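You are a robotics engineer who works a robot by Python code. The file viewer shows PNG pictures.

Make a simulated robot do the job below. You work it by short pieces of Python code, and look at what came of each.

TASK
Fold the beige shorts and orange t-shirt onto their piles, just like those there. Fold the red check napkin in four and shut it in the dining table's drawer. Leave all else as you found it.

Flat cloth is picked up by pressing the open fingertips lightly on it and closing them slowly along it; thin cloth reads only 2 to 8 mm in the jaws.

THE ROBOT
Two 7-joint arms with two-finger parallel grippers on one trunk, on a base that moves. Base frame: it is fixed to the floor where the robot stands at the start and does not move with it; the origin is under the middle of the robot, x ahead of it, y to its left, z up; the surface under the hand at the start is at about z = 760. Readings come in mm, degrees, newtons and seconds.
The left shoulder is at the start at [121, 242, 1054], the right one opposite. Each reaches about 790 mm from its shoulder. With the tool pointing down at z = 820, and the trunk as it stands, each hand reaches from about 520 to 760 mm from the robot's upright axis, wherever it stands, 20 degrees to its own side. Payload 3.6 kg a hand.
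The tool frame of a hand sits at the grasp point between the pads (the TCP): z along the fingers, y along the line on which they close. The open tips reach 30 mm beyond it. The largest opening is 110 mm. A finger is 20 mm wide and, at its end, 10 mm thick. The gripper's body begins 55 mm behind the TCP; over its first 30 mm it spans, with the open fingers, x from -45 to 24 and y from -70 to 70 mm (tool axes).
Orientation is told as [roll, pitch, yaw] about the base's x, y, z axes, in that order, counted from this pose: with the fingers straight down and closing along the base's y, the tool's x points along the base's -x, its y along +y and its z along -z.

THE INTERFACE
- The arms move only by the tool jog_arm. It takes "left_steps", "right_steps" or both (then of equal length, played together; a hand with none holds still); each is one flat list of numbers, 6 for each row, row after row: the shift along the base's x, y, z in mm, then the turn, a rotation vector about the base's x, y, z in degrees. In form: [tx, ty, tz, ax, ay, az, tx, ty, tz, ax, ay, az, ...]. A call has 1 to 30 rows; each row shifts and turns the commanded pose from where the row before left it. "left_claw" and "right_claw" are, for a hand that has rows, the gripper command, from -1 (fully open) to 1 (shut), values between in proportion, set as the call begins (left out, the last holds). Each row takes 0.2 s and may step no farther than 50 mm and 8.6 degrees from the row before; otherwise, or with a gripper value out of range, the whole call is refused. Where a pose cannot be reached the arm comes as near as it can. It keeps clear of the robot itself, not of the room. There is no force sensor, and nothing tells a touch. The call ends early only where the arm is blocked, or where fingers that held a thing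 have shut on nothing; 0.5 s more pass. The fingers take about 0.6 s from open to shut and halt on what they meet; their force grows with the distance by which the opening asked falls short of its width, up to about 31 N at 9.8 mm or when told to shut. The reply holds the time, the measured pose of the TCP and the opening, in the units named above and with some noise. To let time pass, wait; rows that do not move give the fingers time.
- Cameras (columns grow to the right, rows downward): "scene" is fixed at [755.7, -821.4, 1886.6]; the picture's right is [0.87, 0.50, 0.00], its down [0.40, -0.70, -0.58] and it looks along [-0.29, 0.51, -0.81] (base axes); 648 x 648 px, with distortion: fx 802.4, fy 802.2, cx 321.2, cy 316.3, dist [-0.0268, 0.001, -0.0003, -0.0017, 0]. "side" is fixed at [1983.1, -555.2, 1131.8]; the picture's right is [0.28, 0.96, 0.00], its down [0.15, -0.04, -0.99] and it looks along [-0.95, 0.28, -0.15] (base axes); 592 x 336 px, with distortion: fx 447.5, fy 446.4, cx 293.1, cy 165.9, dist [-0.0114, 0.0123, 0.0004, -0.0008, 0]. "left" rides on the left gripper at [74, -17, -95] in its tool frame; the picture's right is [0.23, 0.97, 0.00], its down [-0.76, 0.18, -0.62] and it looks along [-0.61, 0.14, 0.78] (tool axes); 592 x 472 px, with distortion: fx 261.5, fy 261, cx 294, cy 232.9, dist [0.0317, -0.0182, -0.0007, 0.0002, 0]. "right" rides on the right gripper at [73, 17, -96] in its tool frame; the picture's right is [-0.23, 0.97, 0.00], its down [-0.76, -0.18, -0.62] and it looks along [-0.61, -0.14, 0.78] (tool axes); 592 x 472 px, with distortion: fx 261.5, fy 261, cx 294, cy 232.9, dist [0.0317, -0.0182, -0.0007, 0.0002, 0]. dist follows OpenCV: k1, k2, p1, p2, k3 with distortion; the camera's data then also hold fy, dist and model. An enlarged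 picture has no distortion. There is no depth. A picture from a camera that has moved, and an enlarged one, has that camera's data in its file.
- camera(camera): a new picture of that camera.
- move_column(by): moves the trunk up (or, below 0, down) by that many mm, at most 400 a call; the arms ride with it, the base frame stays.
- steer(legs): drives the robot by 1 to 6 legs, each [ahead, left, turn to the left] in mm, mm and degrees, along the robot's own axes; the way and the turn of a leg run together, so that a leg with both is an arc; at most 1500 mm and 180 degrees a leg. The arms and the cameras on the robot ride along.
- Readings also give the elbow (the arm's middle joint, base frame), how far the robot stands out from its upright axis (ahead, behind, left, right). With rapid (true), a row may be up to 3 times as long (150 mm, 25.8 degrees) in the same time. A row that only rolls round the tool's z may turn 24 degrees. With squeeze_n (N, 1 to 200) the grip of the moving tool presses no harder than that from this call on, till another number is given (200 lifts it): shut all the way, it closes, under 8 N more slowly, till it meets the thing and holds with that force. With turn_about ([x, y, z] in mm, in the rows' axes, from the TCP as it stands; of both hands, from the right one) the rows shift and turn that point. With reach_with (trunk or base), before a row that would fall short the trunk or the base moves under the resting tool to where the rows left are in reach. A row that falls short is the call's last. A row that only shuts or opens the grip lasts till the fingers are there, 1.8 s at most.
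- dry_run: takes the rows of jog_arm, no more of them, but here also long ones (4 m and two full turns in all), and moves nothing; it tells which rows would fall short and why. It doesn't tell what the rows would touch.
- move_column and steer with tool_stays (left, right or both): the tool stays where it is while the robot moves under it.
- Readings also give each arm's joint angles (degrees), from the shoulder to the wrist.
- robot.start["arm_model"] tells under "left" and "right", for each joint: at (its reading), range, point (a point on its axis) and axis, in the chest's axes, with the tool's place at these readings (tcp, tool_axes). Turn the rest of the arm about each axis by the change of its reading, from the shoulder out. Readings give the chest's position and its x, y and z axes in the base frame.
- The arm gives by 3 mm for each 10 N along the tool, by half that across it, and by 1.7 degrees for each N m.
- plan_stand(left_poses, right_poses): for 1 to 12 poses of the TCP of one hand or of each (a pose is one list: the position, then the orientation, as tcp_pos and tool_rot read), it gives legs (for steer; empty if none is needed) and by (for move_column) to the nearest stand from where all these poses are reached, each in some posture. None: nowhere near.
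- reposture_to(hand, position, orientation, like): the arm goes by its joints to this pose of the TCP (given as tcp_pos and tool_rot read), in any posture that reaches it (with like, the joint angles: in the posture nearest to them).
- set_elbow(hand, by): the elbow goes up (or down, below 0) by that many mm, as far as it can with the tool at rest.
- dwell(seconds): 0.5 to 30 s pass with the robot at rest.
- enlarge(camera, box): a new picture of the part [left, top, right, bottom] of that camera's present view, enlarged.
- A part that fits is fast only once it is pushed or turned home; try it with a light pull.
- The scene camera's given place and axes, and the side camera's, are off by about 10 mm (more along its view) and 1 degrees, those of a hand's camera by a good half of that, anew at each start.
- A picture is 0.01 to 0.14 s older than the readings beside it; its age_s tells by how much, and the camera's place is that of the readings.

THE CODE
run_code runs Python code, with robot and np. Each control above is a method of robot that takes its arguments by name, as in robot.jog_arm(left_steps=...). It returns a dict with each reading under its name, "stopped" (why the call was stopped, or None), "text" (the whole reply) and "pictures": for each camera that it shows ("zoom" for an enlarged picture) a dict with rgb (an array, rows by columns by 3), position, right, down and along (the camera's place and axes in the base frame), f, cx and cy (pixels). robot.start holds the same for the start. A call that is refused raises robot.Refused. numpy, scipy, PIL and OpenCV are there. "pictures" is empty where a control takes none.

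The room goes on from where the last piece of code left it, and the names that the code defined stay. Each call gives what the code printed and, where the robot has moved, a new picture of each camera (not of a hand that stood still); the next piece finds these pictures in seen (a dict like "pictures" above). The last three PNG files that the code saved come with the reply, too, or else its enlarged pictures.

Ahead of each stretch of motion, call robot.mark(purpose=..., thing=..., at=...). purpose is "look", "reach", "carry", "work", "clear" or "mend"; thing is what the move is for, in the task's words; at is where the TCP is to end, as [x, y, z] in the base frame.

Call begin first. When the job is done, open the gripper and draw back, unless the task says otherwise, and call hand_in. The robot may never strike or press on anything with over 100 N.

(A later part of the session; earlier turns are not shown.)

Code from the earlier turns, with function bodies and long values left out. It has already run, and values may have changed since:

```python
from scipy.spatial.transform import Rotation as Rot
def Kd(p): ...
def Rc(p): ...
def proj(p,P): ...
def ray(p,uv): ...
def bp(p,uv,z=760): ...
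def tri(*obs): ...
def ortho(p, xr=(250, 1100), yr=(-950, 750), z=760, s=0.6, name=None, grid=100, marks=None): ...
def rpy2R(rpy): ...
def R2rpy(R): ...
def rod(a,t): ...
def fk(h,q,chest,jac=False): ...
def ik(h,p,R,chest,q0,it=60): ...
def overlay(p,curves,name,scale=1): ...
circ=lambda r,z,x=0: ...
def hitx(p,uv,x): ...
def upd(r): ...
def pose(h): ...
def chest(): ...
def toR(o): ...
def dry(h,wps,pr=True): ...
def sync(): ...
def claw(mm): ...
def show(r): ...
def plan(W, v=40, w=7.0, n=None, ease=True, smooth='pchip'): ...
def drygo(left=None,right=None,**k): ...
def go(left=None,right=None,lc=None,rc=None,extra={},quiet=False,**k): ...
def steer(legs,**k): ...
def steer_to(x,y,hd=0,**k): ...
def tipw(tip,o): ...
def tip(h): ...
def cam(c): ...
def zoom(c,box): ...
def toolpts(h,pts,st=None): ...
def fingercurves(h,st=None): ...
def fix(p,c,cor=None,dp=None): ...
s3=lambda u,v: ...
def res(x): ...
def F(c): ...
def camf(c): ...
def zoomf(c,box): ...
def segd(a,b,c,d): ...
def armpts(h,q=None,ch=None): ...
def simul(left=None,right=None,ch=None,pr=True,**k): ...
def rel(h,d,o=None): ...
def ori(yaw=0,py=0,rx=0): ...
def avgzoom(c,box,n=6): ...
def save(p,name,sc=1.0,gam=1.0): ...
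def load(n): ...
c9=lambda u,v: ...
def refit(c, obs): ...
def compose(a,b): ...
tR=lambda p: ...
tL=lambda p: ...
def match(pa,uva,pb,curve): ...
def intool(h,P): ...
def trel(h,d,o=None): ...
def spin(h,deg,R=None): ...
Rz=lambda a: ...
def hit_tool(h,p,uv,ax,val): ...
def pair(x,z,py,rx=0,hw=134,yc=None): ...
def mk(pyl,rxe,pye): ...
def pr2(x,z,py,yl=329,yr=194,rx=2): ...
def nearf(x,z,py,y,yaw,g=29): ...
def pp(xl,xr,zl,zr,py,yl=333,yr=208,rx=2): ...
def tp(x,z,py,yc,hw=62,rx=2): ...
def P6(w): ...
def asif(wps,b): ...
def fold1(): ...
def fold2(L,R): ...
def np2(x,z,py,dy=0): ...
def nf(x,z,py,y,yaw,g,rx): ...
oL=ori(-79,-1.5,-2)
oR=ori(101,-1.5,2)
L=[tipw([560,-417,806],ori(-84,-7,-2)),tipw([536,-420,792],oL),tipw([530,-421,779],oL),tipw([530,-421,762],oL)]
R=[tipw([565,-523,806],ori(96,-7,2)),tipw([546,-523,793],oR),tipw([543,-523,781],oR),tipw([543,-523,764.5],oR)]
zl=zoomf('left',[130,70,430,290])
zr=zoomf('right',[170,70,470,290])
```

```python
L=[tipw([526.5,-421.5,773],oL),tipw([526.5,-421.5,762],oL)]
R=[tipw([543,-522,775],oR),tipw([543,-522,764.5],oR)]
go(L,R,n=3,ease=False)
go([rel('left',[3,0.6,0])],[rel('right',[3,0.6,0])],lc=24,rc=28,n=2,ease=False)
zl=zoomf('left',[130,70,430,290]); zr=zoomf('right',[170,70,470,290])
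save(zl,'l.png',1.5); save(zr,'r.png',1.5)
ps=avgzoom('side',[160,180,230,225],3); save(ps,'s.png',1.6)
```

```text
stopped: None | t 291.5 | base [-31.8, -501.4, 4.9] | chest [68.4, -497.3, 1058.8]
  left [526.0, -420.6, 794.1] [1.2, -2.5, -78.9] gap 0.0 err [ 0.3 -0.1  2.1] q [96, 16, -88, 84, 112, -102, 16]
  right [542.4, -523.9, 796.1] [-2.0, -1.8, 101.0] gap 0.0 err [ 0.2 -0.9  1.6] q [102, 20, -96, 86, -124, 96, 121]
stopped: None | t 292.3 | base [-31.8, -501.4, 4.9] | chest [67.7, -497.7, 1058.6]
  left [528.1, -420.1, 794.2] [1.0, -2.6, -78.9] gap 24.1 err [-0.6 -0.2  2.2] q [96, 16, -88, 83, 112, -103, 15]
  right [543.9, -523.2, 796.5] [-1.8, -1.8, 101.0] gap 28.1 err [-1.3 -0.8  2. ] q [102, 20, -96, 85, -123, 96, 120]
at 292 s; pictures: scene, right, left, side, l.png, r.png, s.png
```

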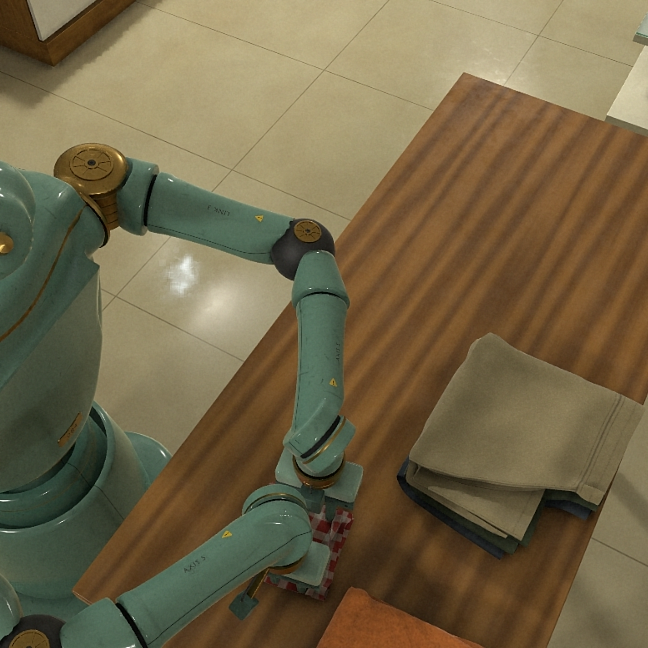

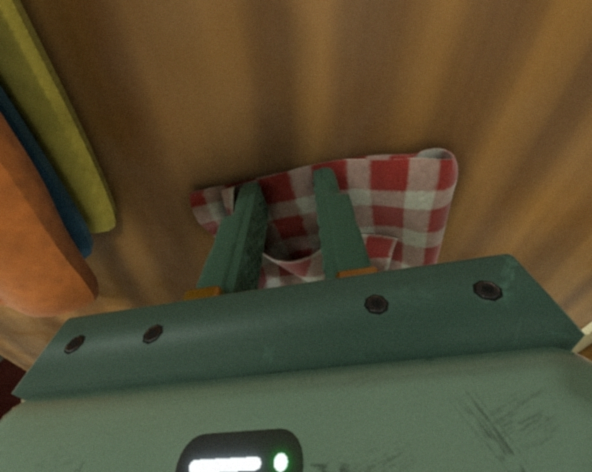

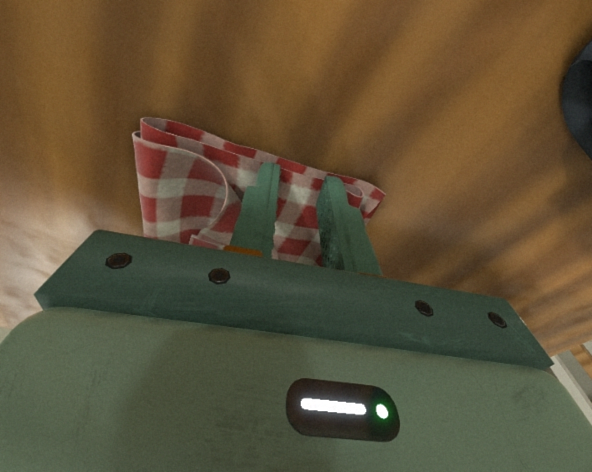

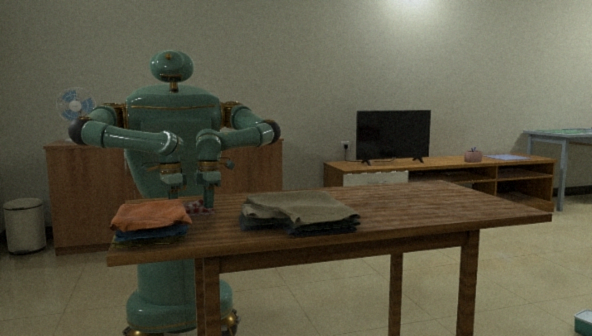

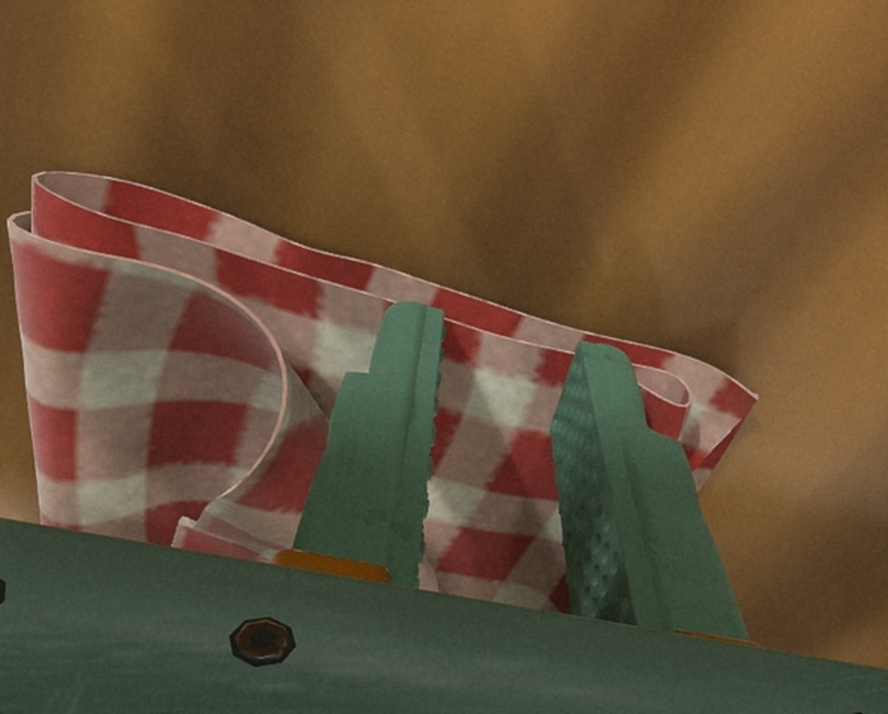

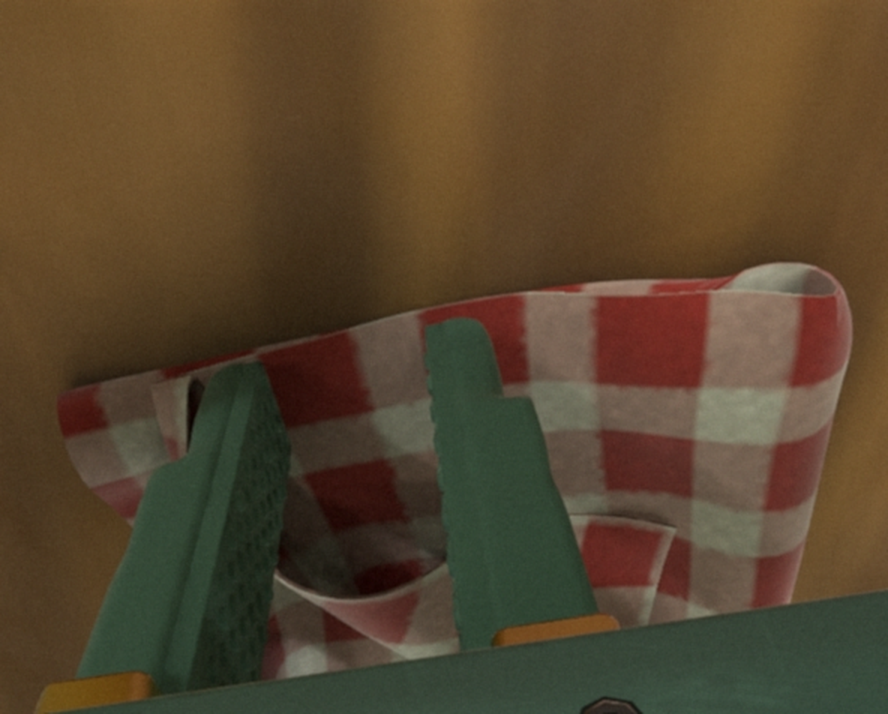

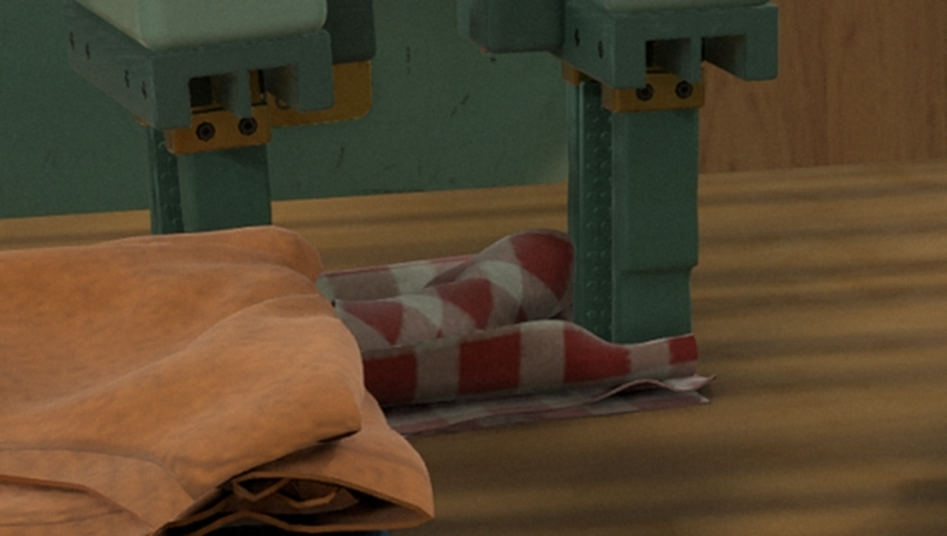

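```python
go([rel('left',[8,1.5,0])],[rel('right',[8,1.5,0])],lc=58,rc=60,n=3,ease=False)
zl=zoomf('left',[100,60,460,300]); zr=zoomf('right',[130,60,490,300])
save(zl,'l.png',1.5); save(zr,'r.png',1.5)
ps=avgzoom('side',[160,180,230,225],3); save(ps,'s.png',1.6)
```

```text
stopped: None | t 293.5 | base [-31.8, -501.4, 4.9] | chest [67.9, -497.5, 1058.6]
  left [536.4, -418.7, 794.2] [0.7, -2.6, -78.9] gap 58.0 err [-0.3 -0.3  2.2] q [96, 15, -88, 80, 113, -103, 14]
  right [552.4, -521.4, 796.7] [-1.5, -1.7, 101.0] gap 60.3 err [-0.8 -0.5  2.2] q [102, 19, -96, 82, -123, 96, 118]
at 294 s; pictures: scene, right, left, side, l.png, r.png, s.png
```

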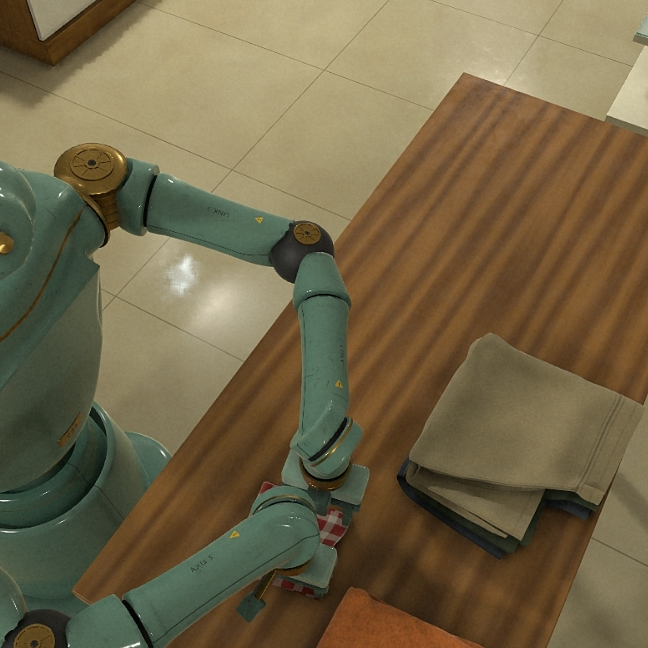

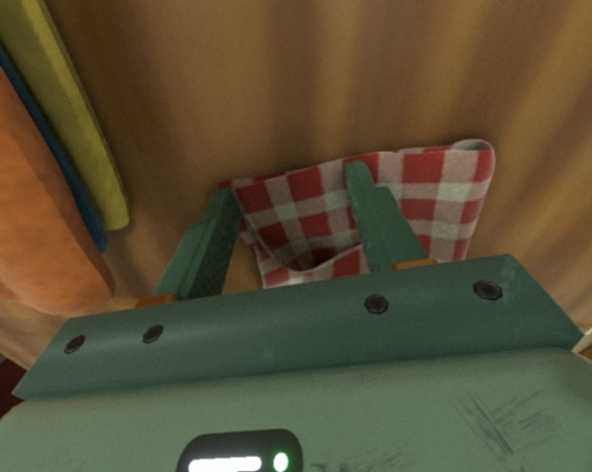

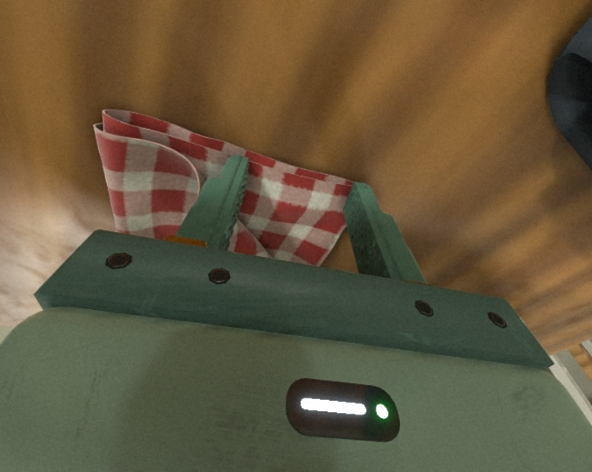

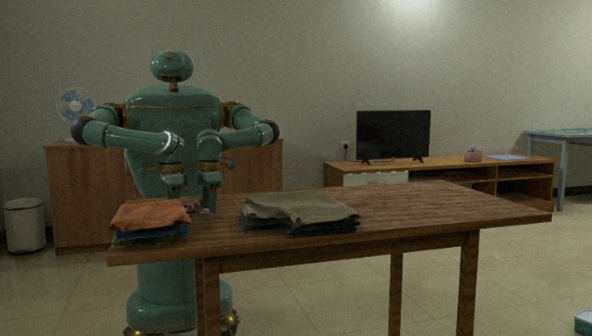

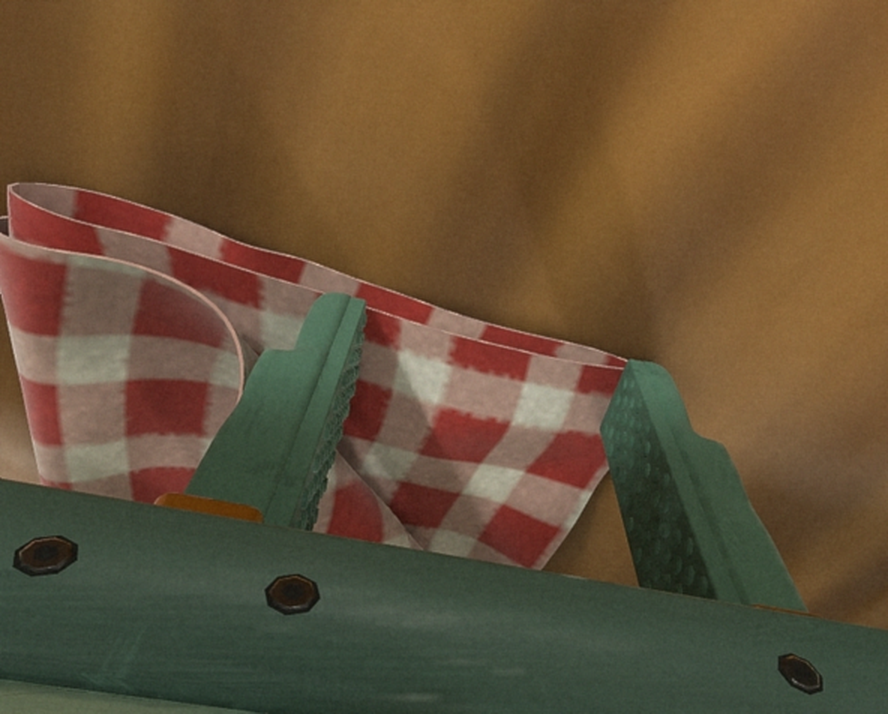

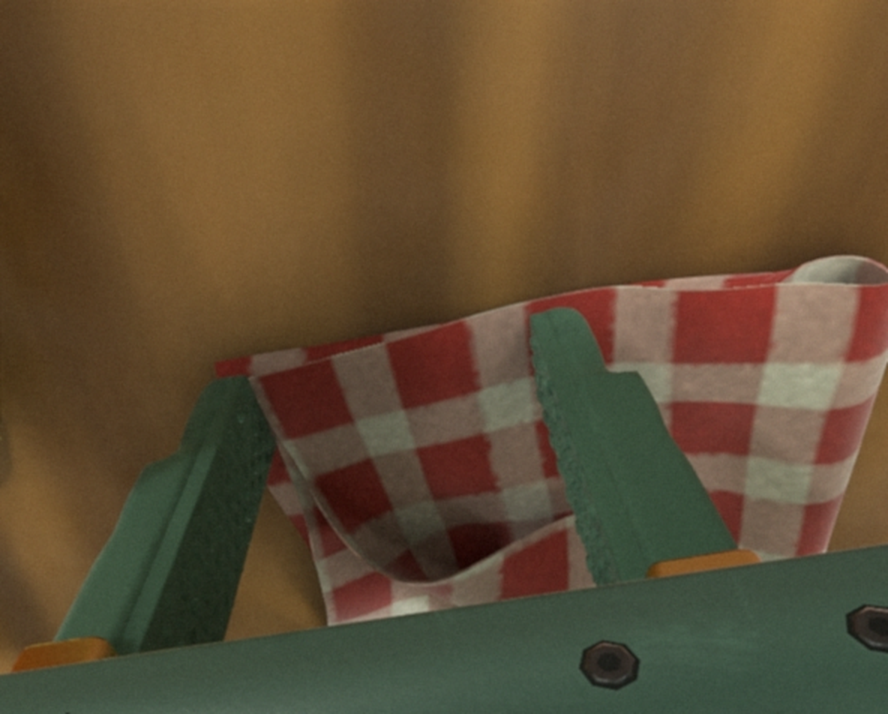

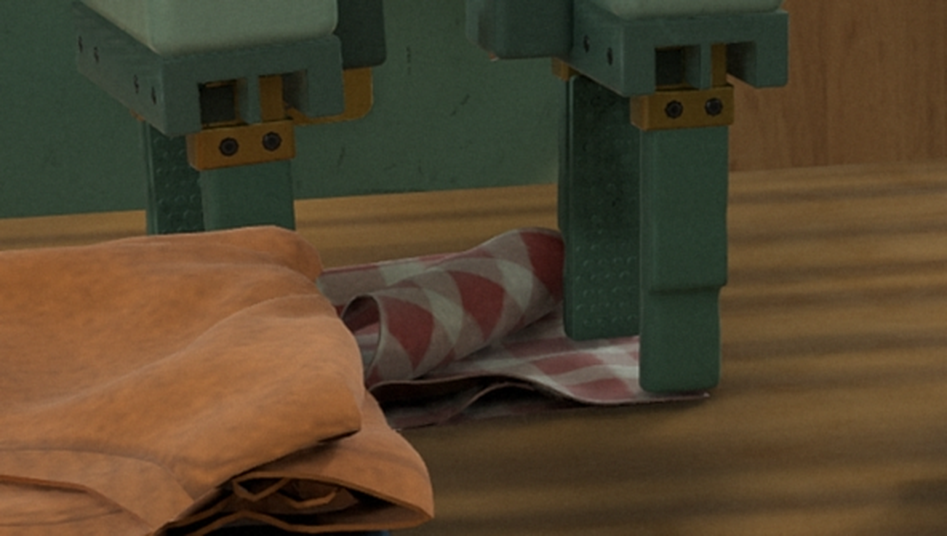

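```python
L=[tipw([536,-416,800],ori(-79,-1.5,-3)),tipw([500,-340,850],ori(-85,-3,-3)),tipw([440,-260,870],ori(-90,-5,0))]
R=[tipw([552,-521,805],ori(101,-1.5,2)),tipw([510,-515,825],ori(112,0,0)),tipw([465,-495,820],ori(124,0,0))]
simul(L,R,v=30)
if drygo(L,R,v=30):
    robot.mark(purpose='mend',thing='red check napkin: dog-ear',at=[465,-495,850])
    go(L[:1],R[:1],n=2,ease=False,quiet=True)
    go(L[1:],R[1:],rc=0,v=35)
zr=zoomf('right',[100,40,460,300]); save(zr,'r.png',1.5)
pc=avgzoom('scene',[220,470,370,620],2); save(pc,'c.png',1.2)
ps=avgzoom('side',[160,180,230,225],3); save(ps,'s.png',1.6)
```

```text
[(105, [0, 0]), (109, [0, 0]), (120, [0, 0]), (140, [0, 0]), (163, [0, 0]), (183, [0, 0]), (199, [0, 0]), (215, [0, 0]), (230, [0, 0]), (236, [0, 0])] [ 108.   50.  -85.  119.  127. -114.   11.] [ 110.   18.  -96.  100. -120.  102.  111.] elbows [ 268.  -16. 1061.] [ 417. -779. 1066.]
dry 10 rows: every row is in reach
stopped: None | t 296.5 | base [-31.8, -501.4, 4.9] | chest [69.0, -497.5, 1058.4]
  left [438.6, -259.7, 900.5] [5.0, 0.1, -89.7] gap 58.1 err [1.2 0.3 0.6] q [108, 50, -85, 119, 127, -114, 11]
  right [465.2, -495.5, 849.5] [-0.3, 0.0, 124.1] gap 0.0 err [ 0.2 -0.5 -0.5] q [110, 18, -96, 100, -120, 102, 111]
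at 296 s; pictures: scene, right, left, side, r.png, c.png, s.png
```

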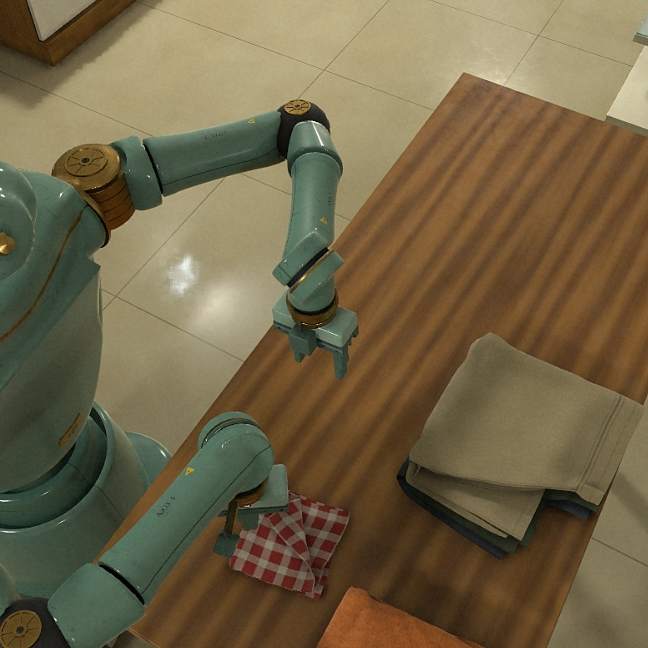

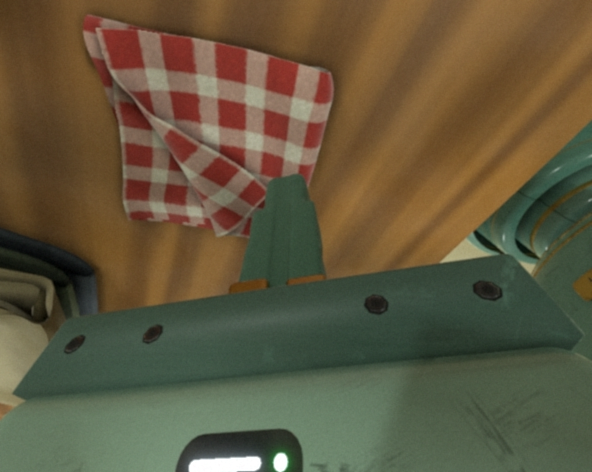

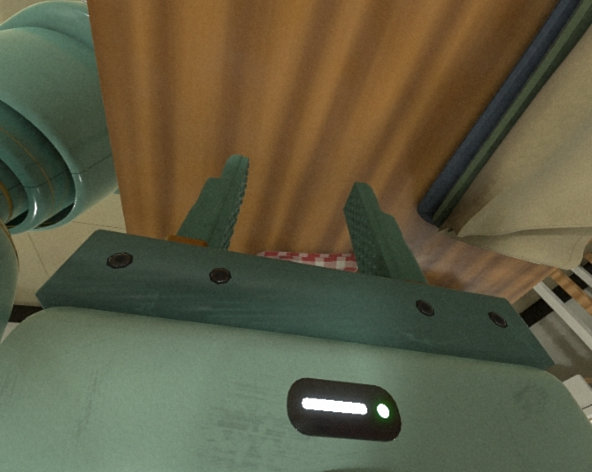

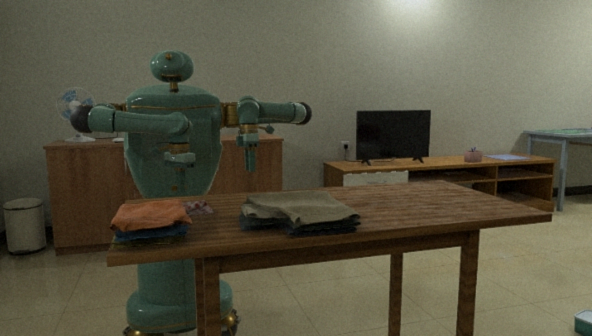

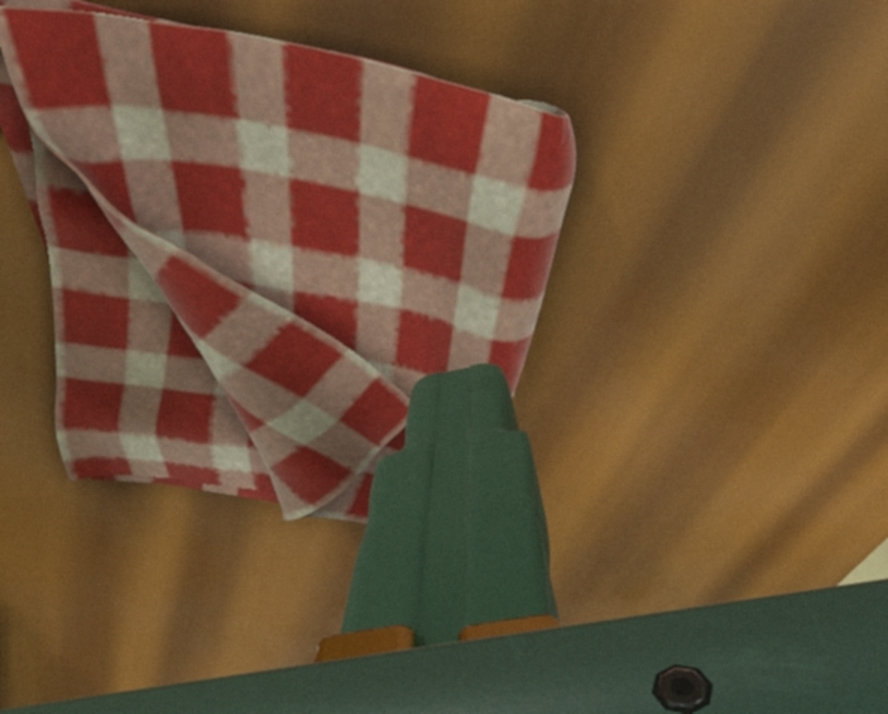

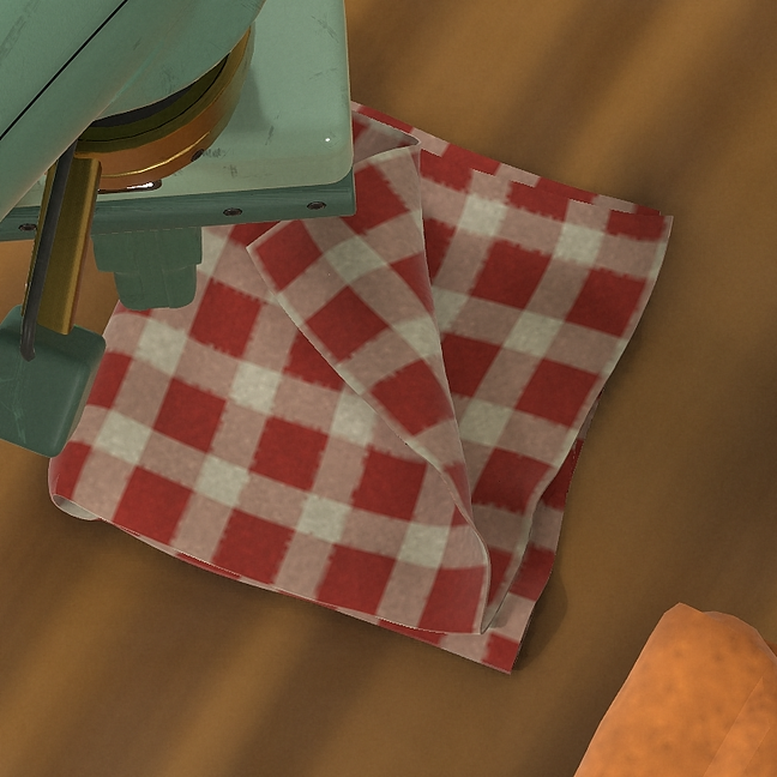

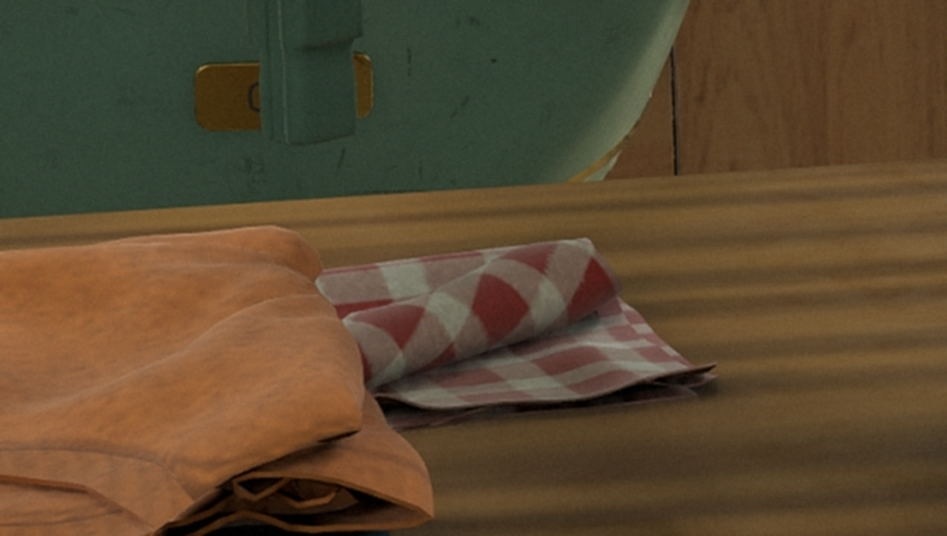

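```python
a=lambda p,s:np.array(p)/s
print('tip',tri((pc,a([247,247],1.2)),(zr,a([412,403],1.5))))
print('edge1',tri((pc,a([313,345],1.2)),(zr,a([297,317],1.5))))
print('edge2',tri((pc,a([370,405],1.2)),(zr,a([213,273],1.5))))
print('loop end',tri((pc,a([419,146],1.2)),(zr,a([286,518],1.5))),tri((pc,a([419,146],1.2)),(ps,a([612,268],1.6))))
print('far L',tri((pc,a([671,216],1.2)),(zr,a([70,477],1.5))))
print('near R',tri((pc,a([53,492],1.2)),(zr,a([568,116],1.5))))
print('check pt',tri((pc,a([255,388],1.2)),(zr,a([378,282],1.5))),tri((pc,a([160,345],1.2)),(zr,a([478,312],1.5))))
ortho(pc,xr=(410,610),yr=(-570,-370),s=4.2,name='o1.png',grid=10,z=775)
```

```text
tip (array([ 472.46596868, -465.75679153,  774.93252502]), [0.09134324187264438, 0.09134324187261789])
edge1 (array([ 506.93625988, -486.09106277,  790.16829441]), [0.9948999368530793, 0.9948999368531027])
edge2 (array([ 528.07567048, -491.1373333 ,  790.0497723 ]), [0.6257032840791161, 0.625703284078994])
loop end (array([ 499.66182607, -418.73992948,  784.90579487]), [1.8038124065272603, 1.803812406527202]) (array([ 500.51017449, -418.92743288,  781.30993764]), [0.4277507776279493, 0.42775077762793884])
far L (array([ 569.52938135, -396.65902235,  770.558306  ]), [1.0995035452582749, 1.0995035452583162])
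near R (array([ 459.94057888, -547.00720587,  762.01218373]), [0.0936068079296412, 0.09360680792949913])
check pt (array([ 492.37247024, -494.36492098,  764.77492035]), [1.6805249923266294, 1.6805249923267165]) (array([ 465.66516108, -500.5623713 ,  776.42778186]), [1.6092498498788668, 1.6092498498789471])
at 296 s; pictures: o1.png
```

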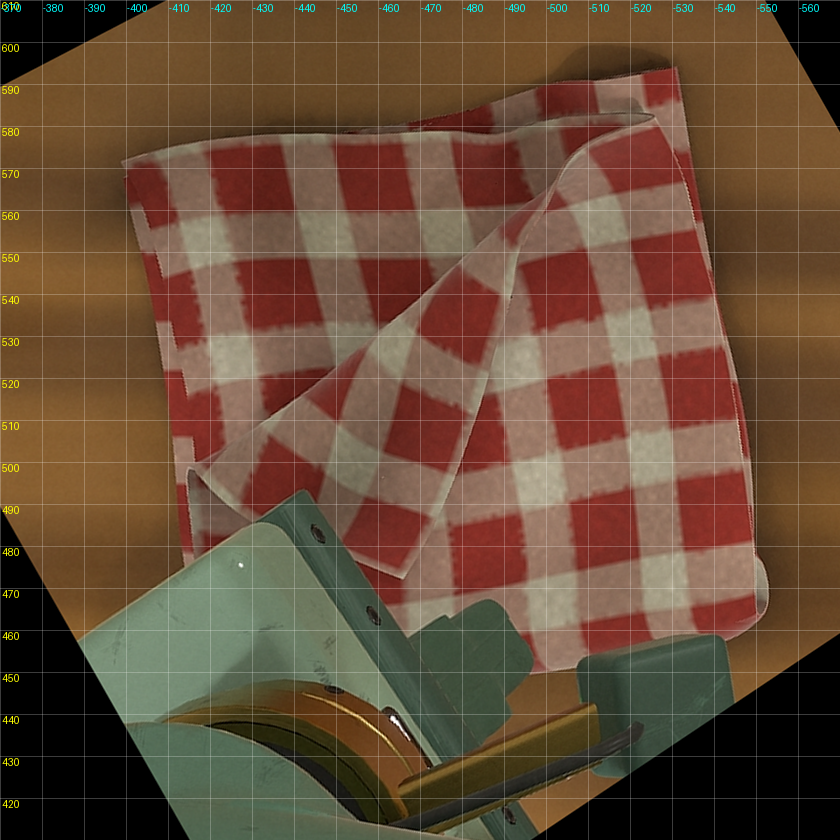

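```python
oD=ori(128,-2.4,1.85); u=np.array([0.79,0.615,0])
R=[tipw([480,-496,795],oD),tipw([483,-494,778],oD),tipw([483,-494,765],oD)]
if drygo(None,R,v=18):
    robot.mark(purpose='mend',thing='red check napkin: dog-ear',at=[515,-469,795])
    go(None,R,v=18)
    go(None,[rel('right',u*8)],rc=28,n=1,ease=False,quiet=True)
    go(None,[rel('right',u*12)],rc=58,n=2,ease=False)
zr=zoomf('right',[60,20,460,300]); save(zr,'r.png',1.5)
pc=avgzoom('scene',[220,470,370,620],2); save(pc,'c.png',1.2)
ps=avgzoom('side',[160,180,230,225],3); save(ps,'s.png',1.6)
```

```text
dry 5 rows: every row is in reach
stopped: None | t 297.9 | base [-31.8, -501.4, 4.9] | chest [68.6, -497.6, 1058.5]
  left [437.9, -260.3, 900.1] [4.9, 0.2, -89.7] gap 58.1 err [ 0.5 -0.3  0.2] q [108, 50, -85, 119, 127, -114, 11]
  right [482.0, -495.1, 796.1] [-2.9, 0.2, 128.1] gap 0.0 err [ 0.3 -0.1  1.1] q [104, 18, -99, 97, -125, 95, 108]
stopped: None | t 299.5 | base [-31.8, -501.4, 4.9] | chest [68.6, -497.4, 1058.6]
  left [437.7, -260.3, 899.9] [4.9, 0.1, -89.7] gap 58.1 err [ 0.3 -0.3  0. ] q [108, 50, -85, 119, 127, -114, 11]
  right [496.6, -483.9, 797.1] [-2.5, 0.1, 128.1] gap 58.2 err [-0.9 -1.2  2.1] q [104, 16, -98, 92, -123, 95, 105]
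at 299 s; pictures: scene, right, side, r.png, c.png, s.png
```

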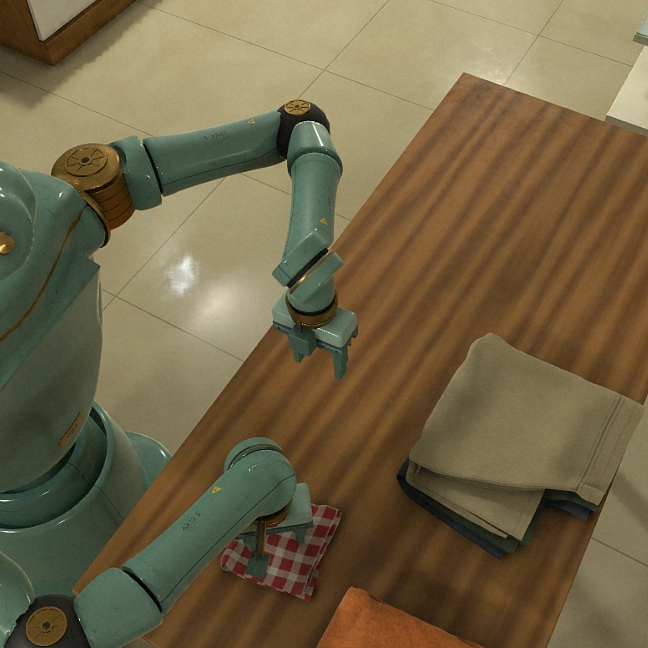

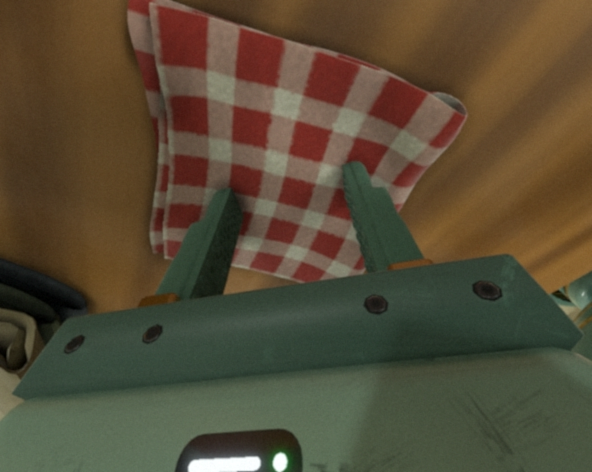

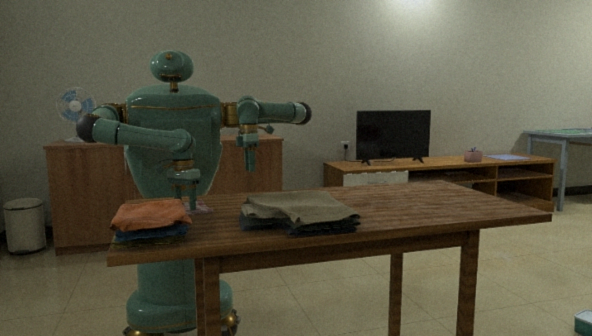

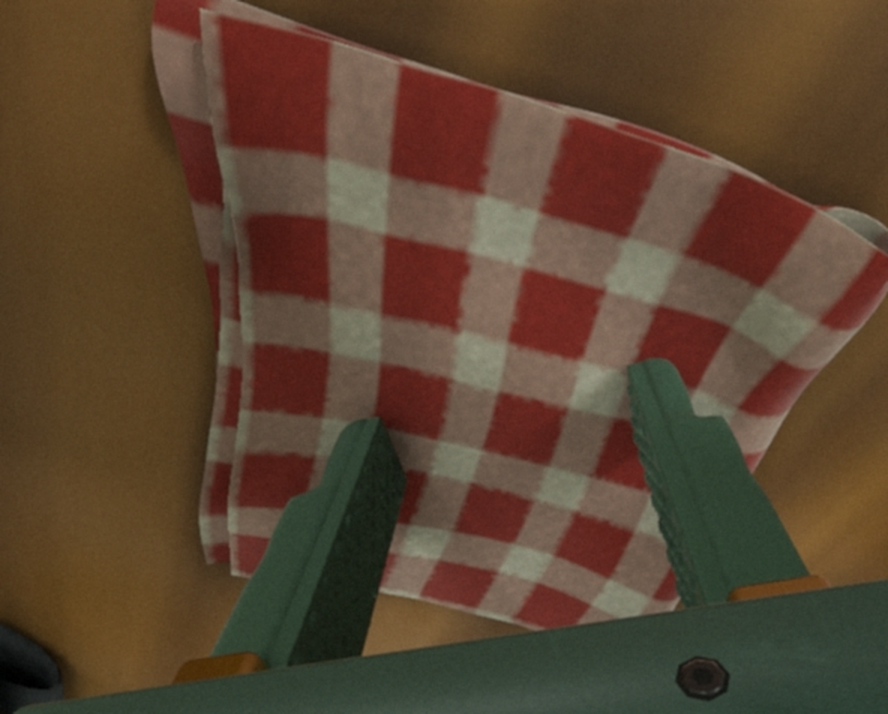

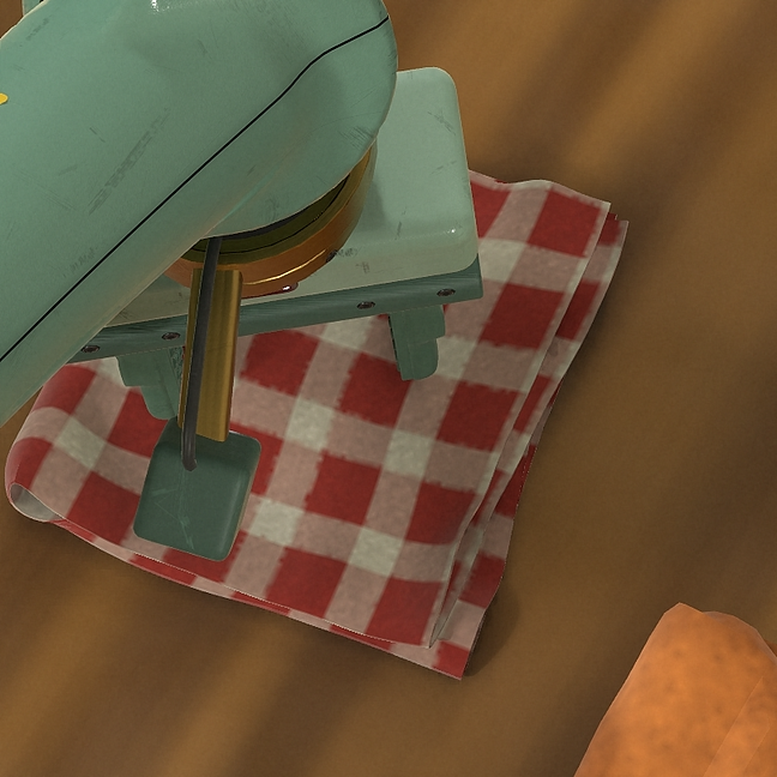

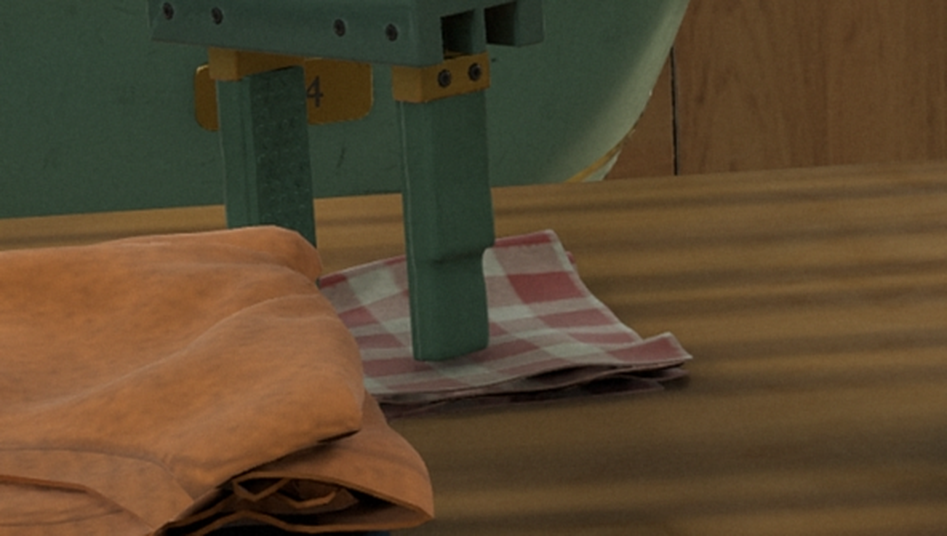

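```python
def od(yaw,tilt):  # jaws along the heading yaw-90, tool tilted to point that way by -tilt
    return Rot.from_euler('z',yaw-90,degrees=True).as_matrix()@ori(90,tilt,0)
R=[tipw([497,-483,790],oD),tipw([478,-485,808],od(112,-5)),tipw([455,-486,797],od(99,-7))]
if drygo(None,R,v=25):
    robot.mark(purpose='reach',thing='red check napkin: near fold',at=[452,-486,827])
    go(None,R[:1],n=1,ease=False,quiet=True)
    go(None,R[1:],rc=32,v=25)
pr=zoomf('right',[60,20,460,300])
ortho(pr,xr=(400,610),yr=(-580,-380),s=4,name='r.png',grid=10,z=769)
pc=avgzoom('scene',[200,470,360,630],2); ortho(pc,xr=(400,610),yr=(-580,-380),s=4,name='o1.png',grid=10,z=767)
```

```text
dry 7 rows: every row is in reach
stopped: None | t 301.7 | base [-31.8, -501.4, 4.9] | chest [68.9, -497.1, 1058.4]
  left [438.1, -260.3, 899.9] [4.9, 0.1, -89.7] gap 58.1 err [ 0.7 -0.3  0. ] q [108, 50, -85, 119, 127, -114, 11]
  right [451.6, -487.2, 826.0] [-7.2, -0.2, 99.2] gap 32.1 err [ 0.2 -0.6 -0.8] q [104, 18, -94, 107, -133, 102, 143]
at 302 s; pictures: scene, right, side, r.png, o1.png
```

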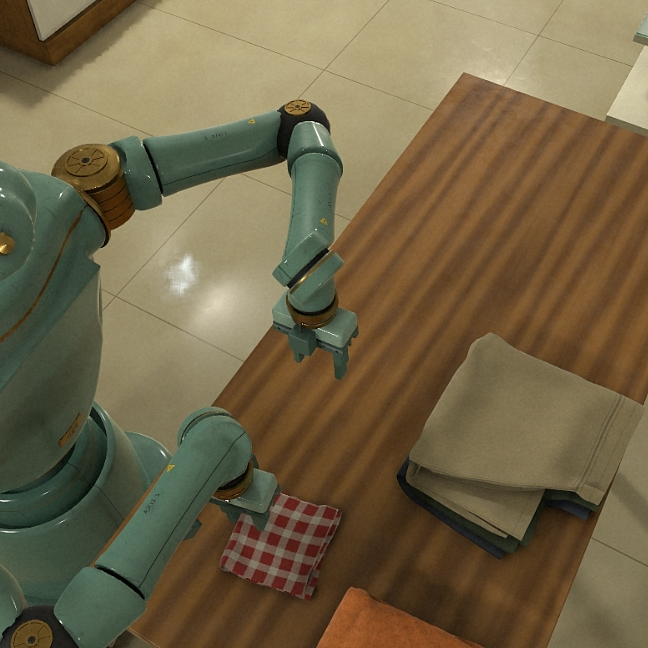

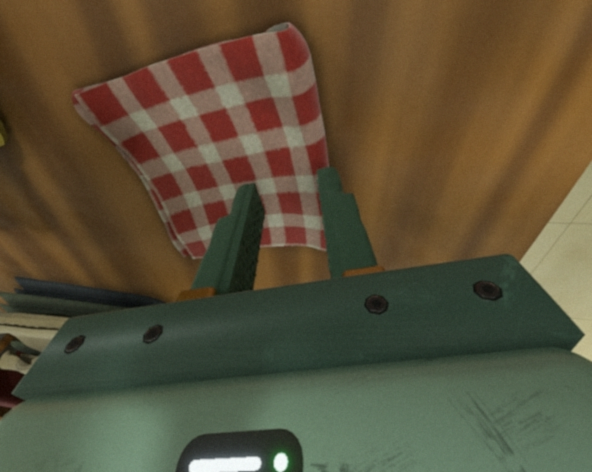

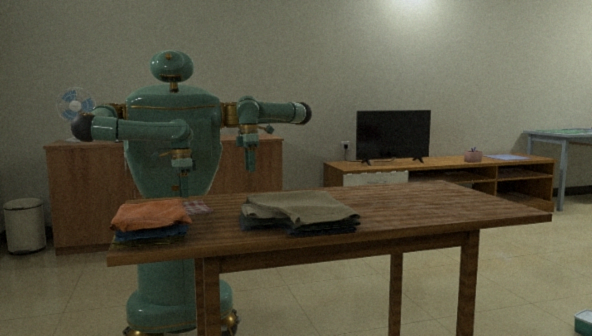

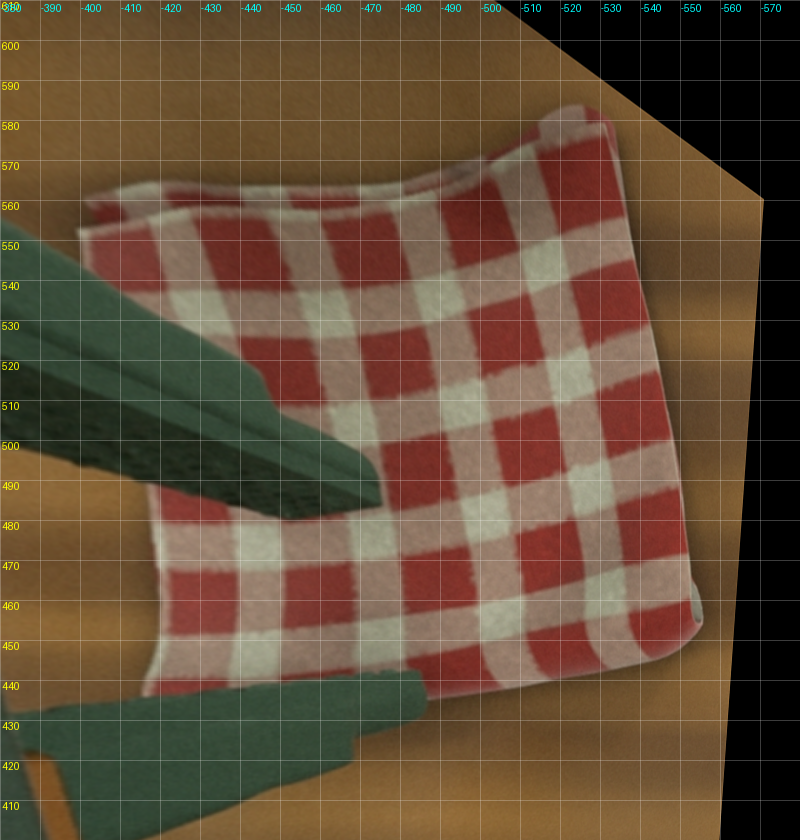

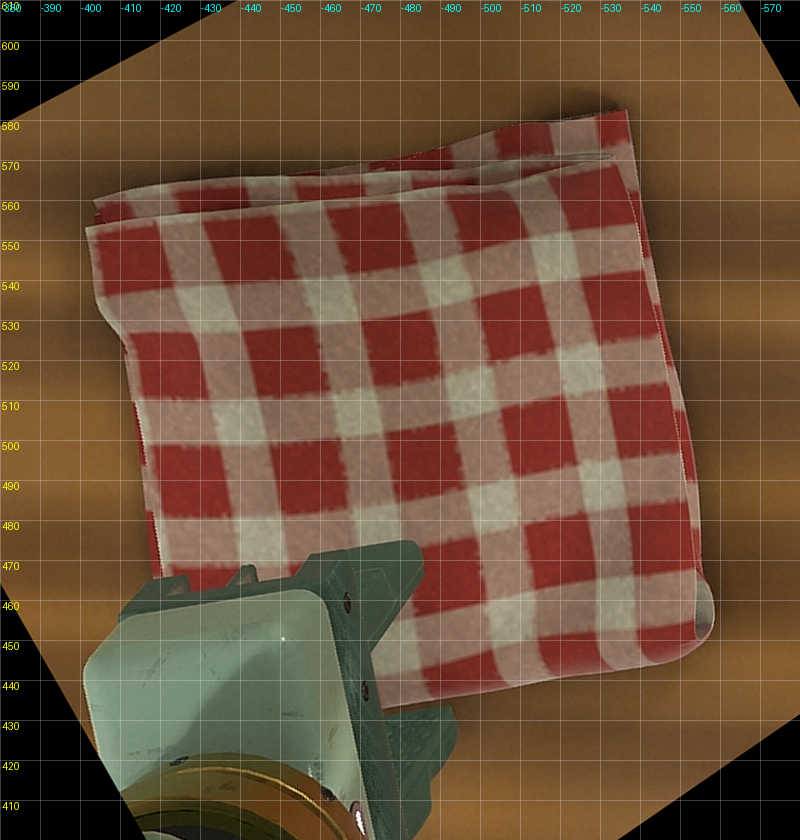

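```python
R=[tipw([448.5,-484,780],od(98,-7)),tipw([448.5,-484,763],od(98,-7))]
R2=[tipw([462,-482,764],od(98,-20))]
if drygo(None,R+R2,v=18):
    go(None,R,v=18)
    go(None,R2,rc=0,n=4,ease=False,extra=dict(squeeze_n=16))
print(tip('right'))
zr=zoomf('right',[100,40,460,300]); save(zr,'r.png',1.5)
pc=avgzoom('scene',[200,470,360,630],2); save(pc,'c.png',1.2)
```

```text
dry 5 rows: every row is in reach
stopped: None | t 302.7 | base [-31.8, -501.4, 4.9] | chest [67.7, -497.3, 1060.0]
  left [437.3, -260.2, 900.4] [5.0, 0.2, -89.7] gap 58.1 err [-0.1 -0.2  0.5] q [108, 50, -85, 119, 127, -114, 11]
  right [445.3, -484.8, 796.0] [-7.1, -0.3, 98.3] gap 31.6 err [ 0.4 -0.3  3.2] q [101, 17, -97, 106, -135, 99, 147]
stopped: None | t 303.9 | base [-31.7, -501.4, 4.9] | chest [67.5, -497.6, 1059.7]
  left [437.1, -260.4, 900.3] [5.0, 0.2, -89.7] gap 58.1 err [-0.3 -0.4  0.4] q [108, 50, -85, 119, 127, -114, 11]
  right [449.1, -484.1, 796.2] [-19.5, -0.1, 98.2] gap 9.7 err [-2.7 -0.7  4. ] q [102, 17, -101, 113, -148, 99, 156]
[ 459.00478317 -482.62283255  767.92079834]
at 304 s; pictures: scene, right, side, r.png, c.png
```

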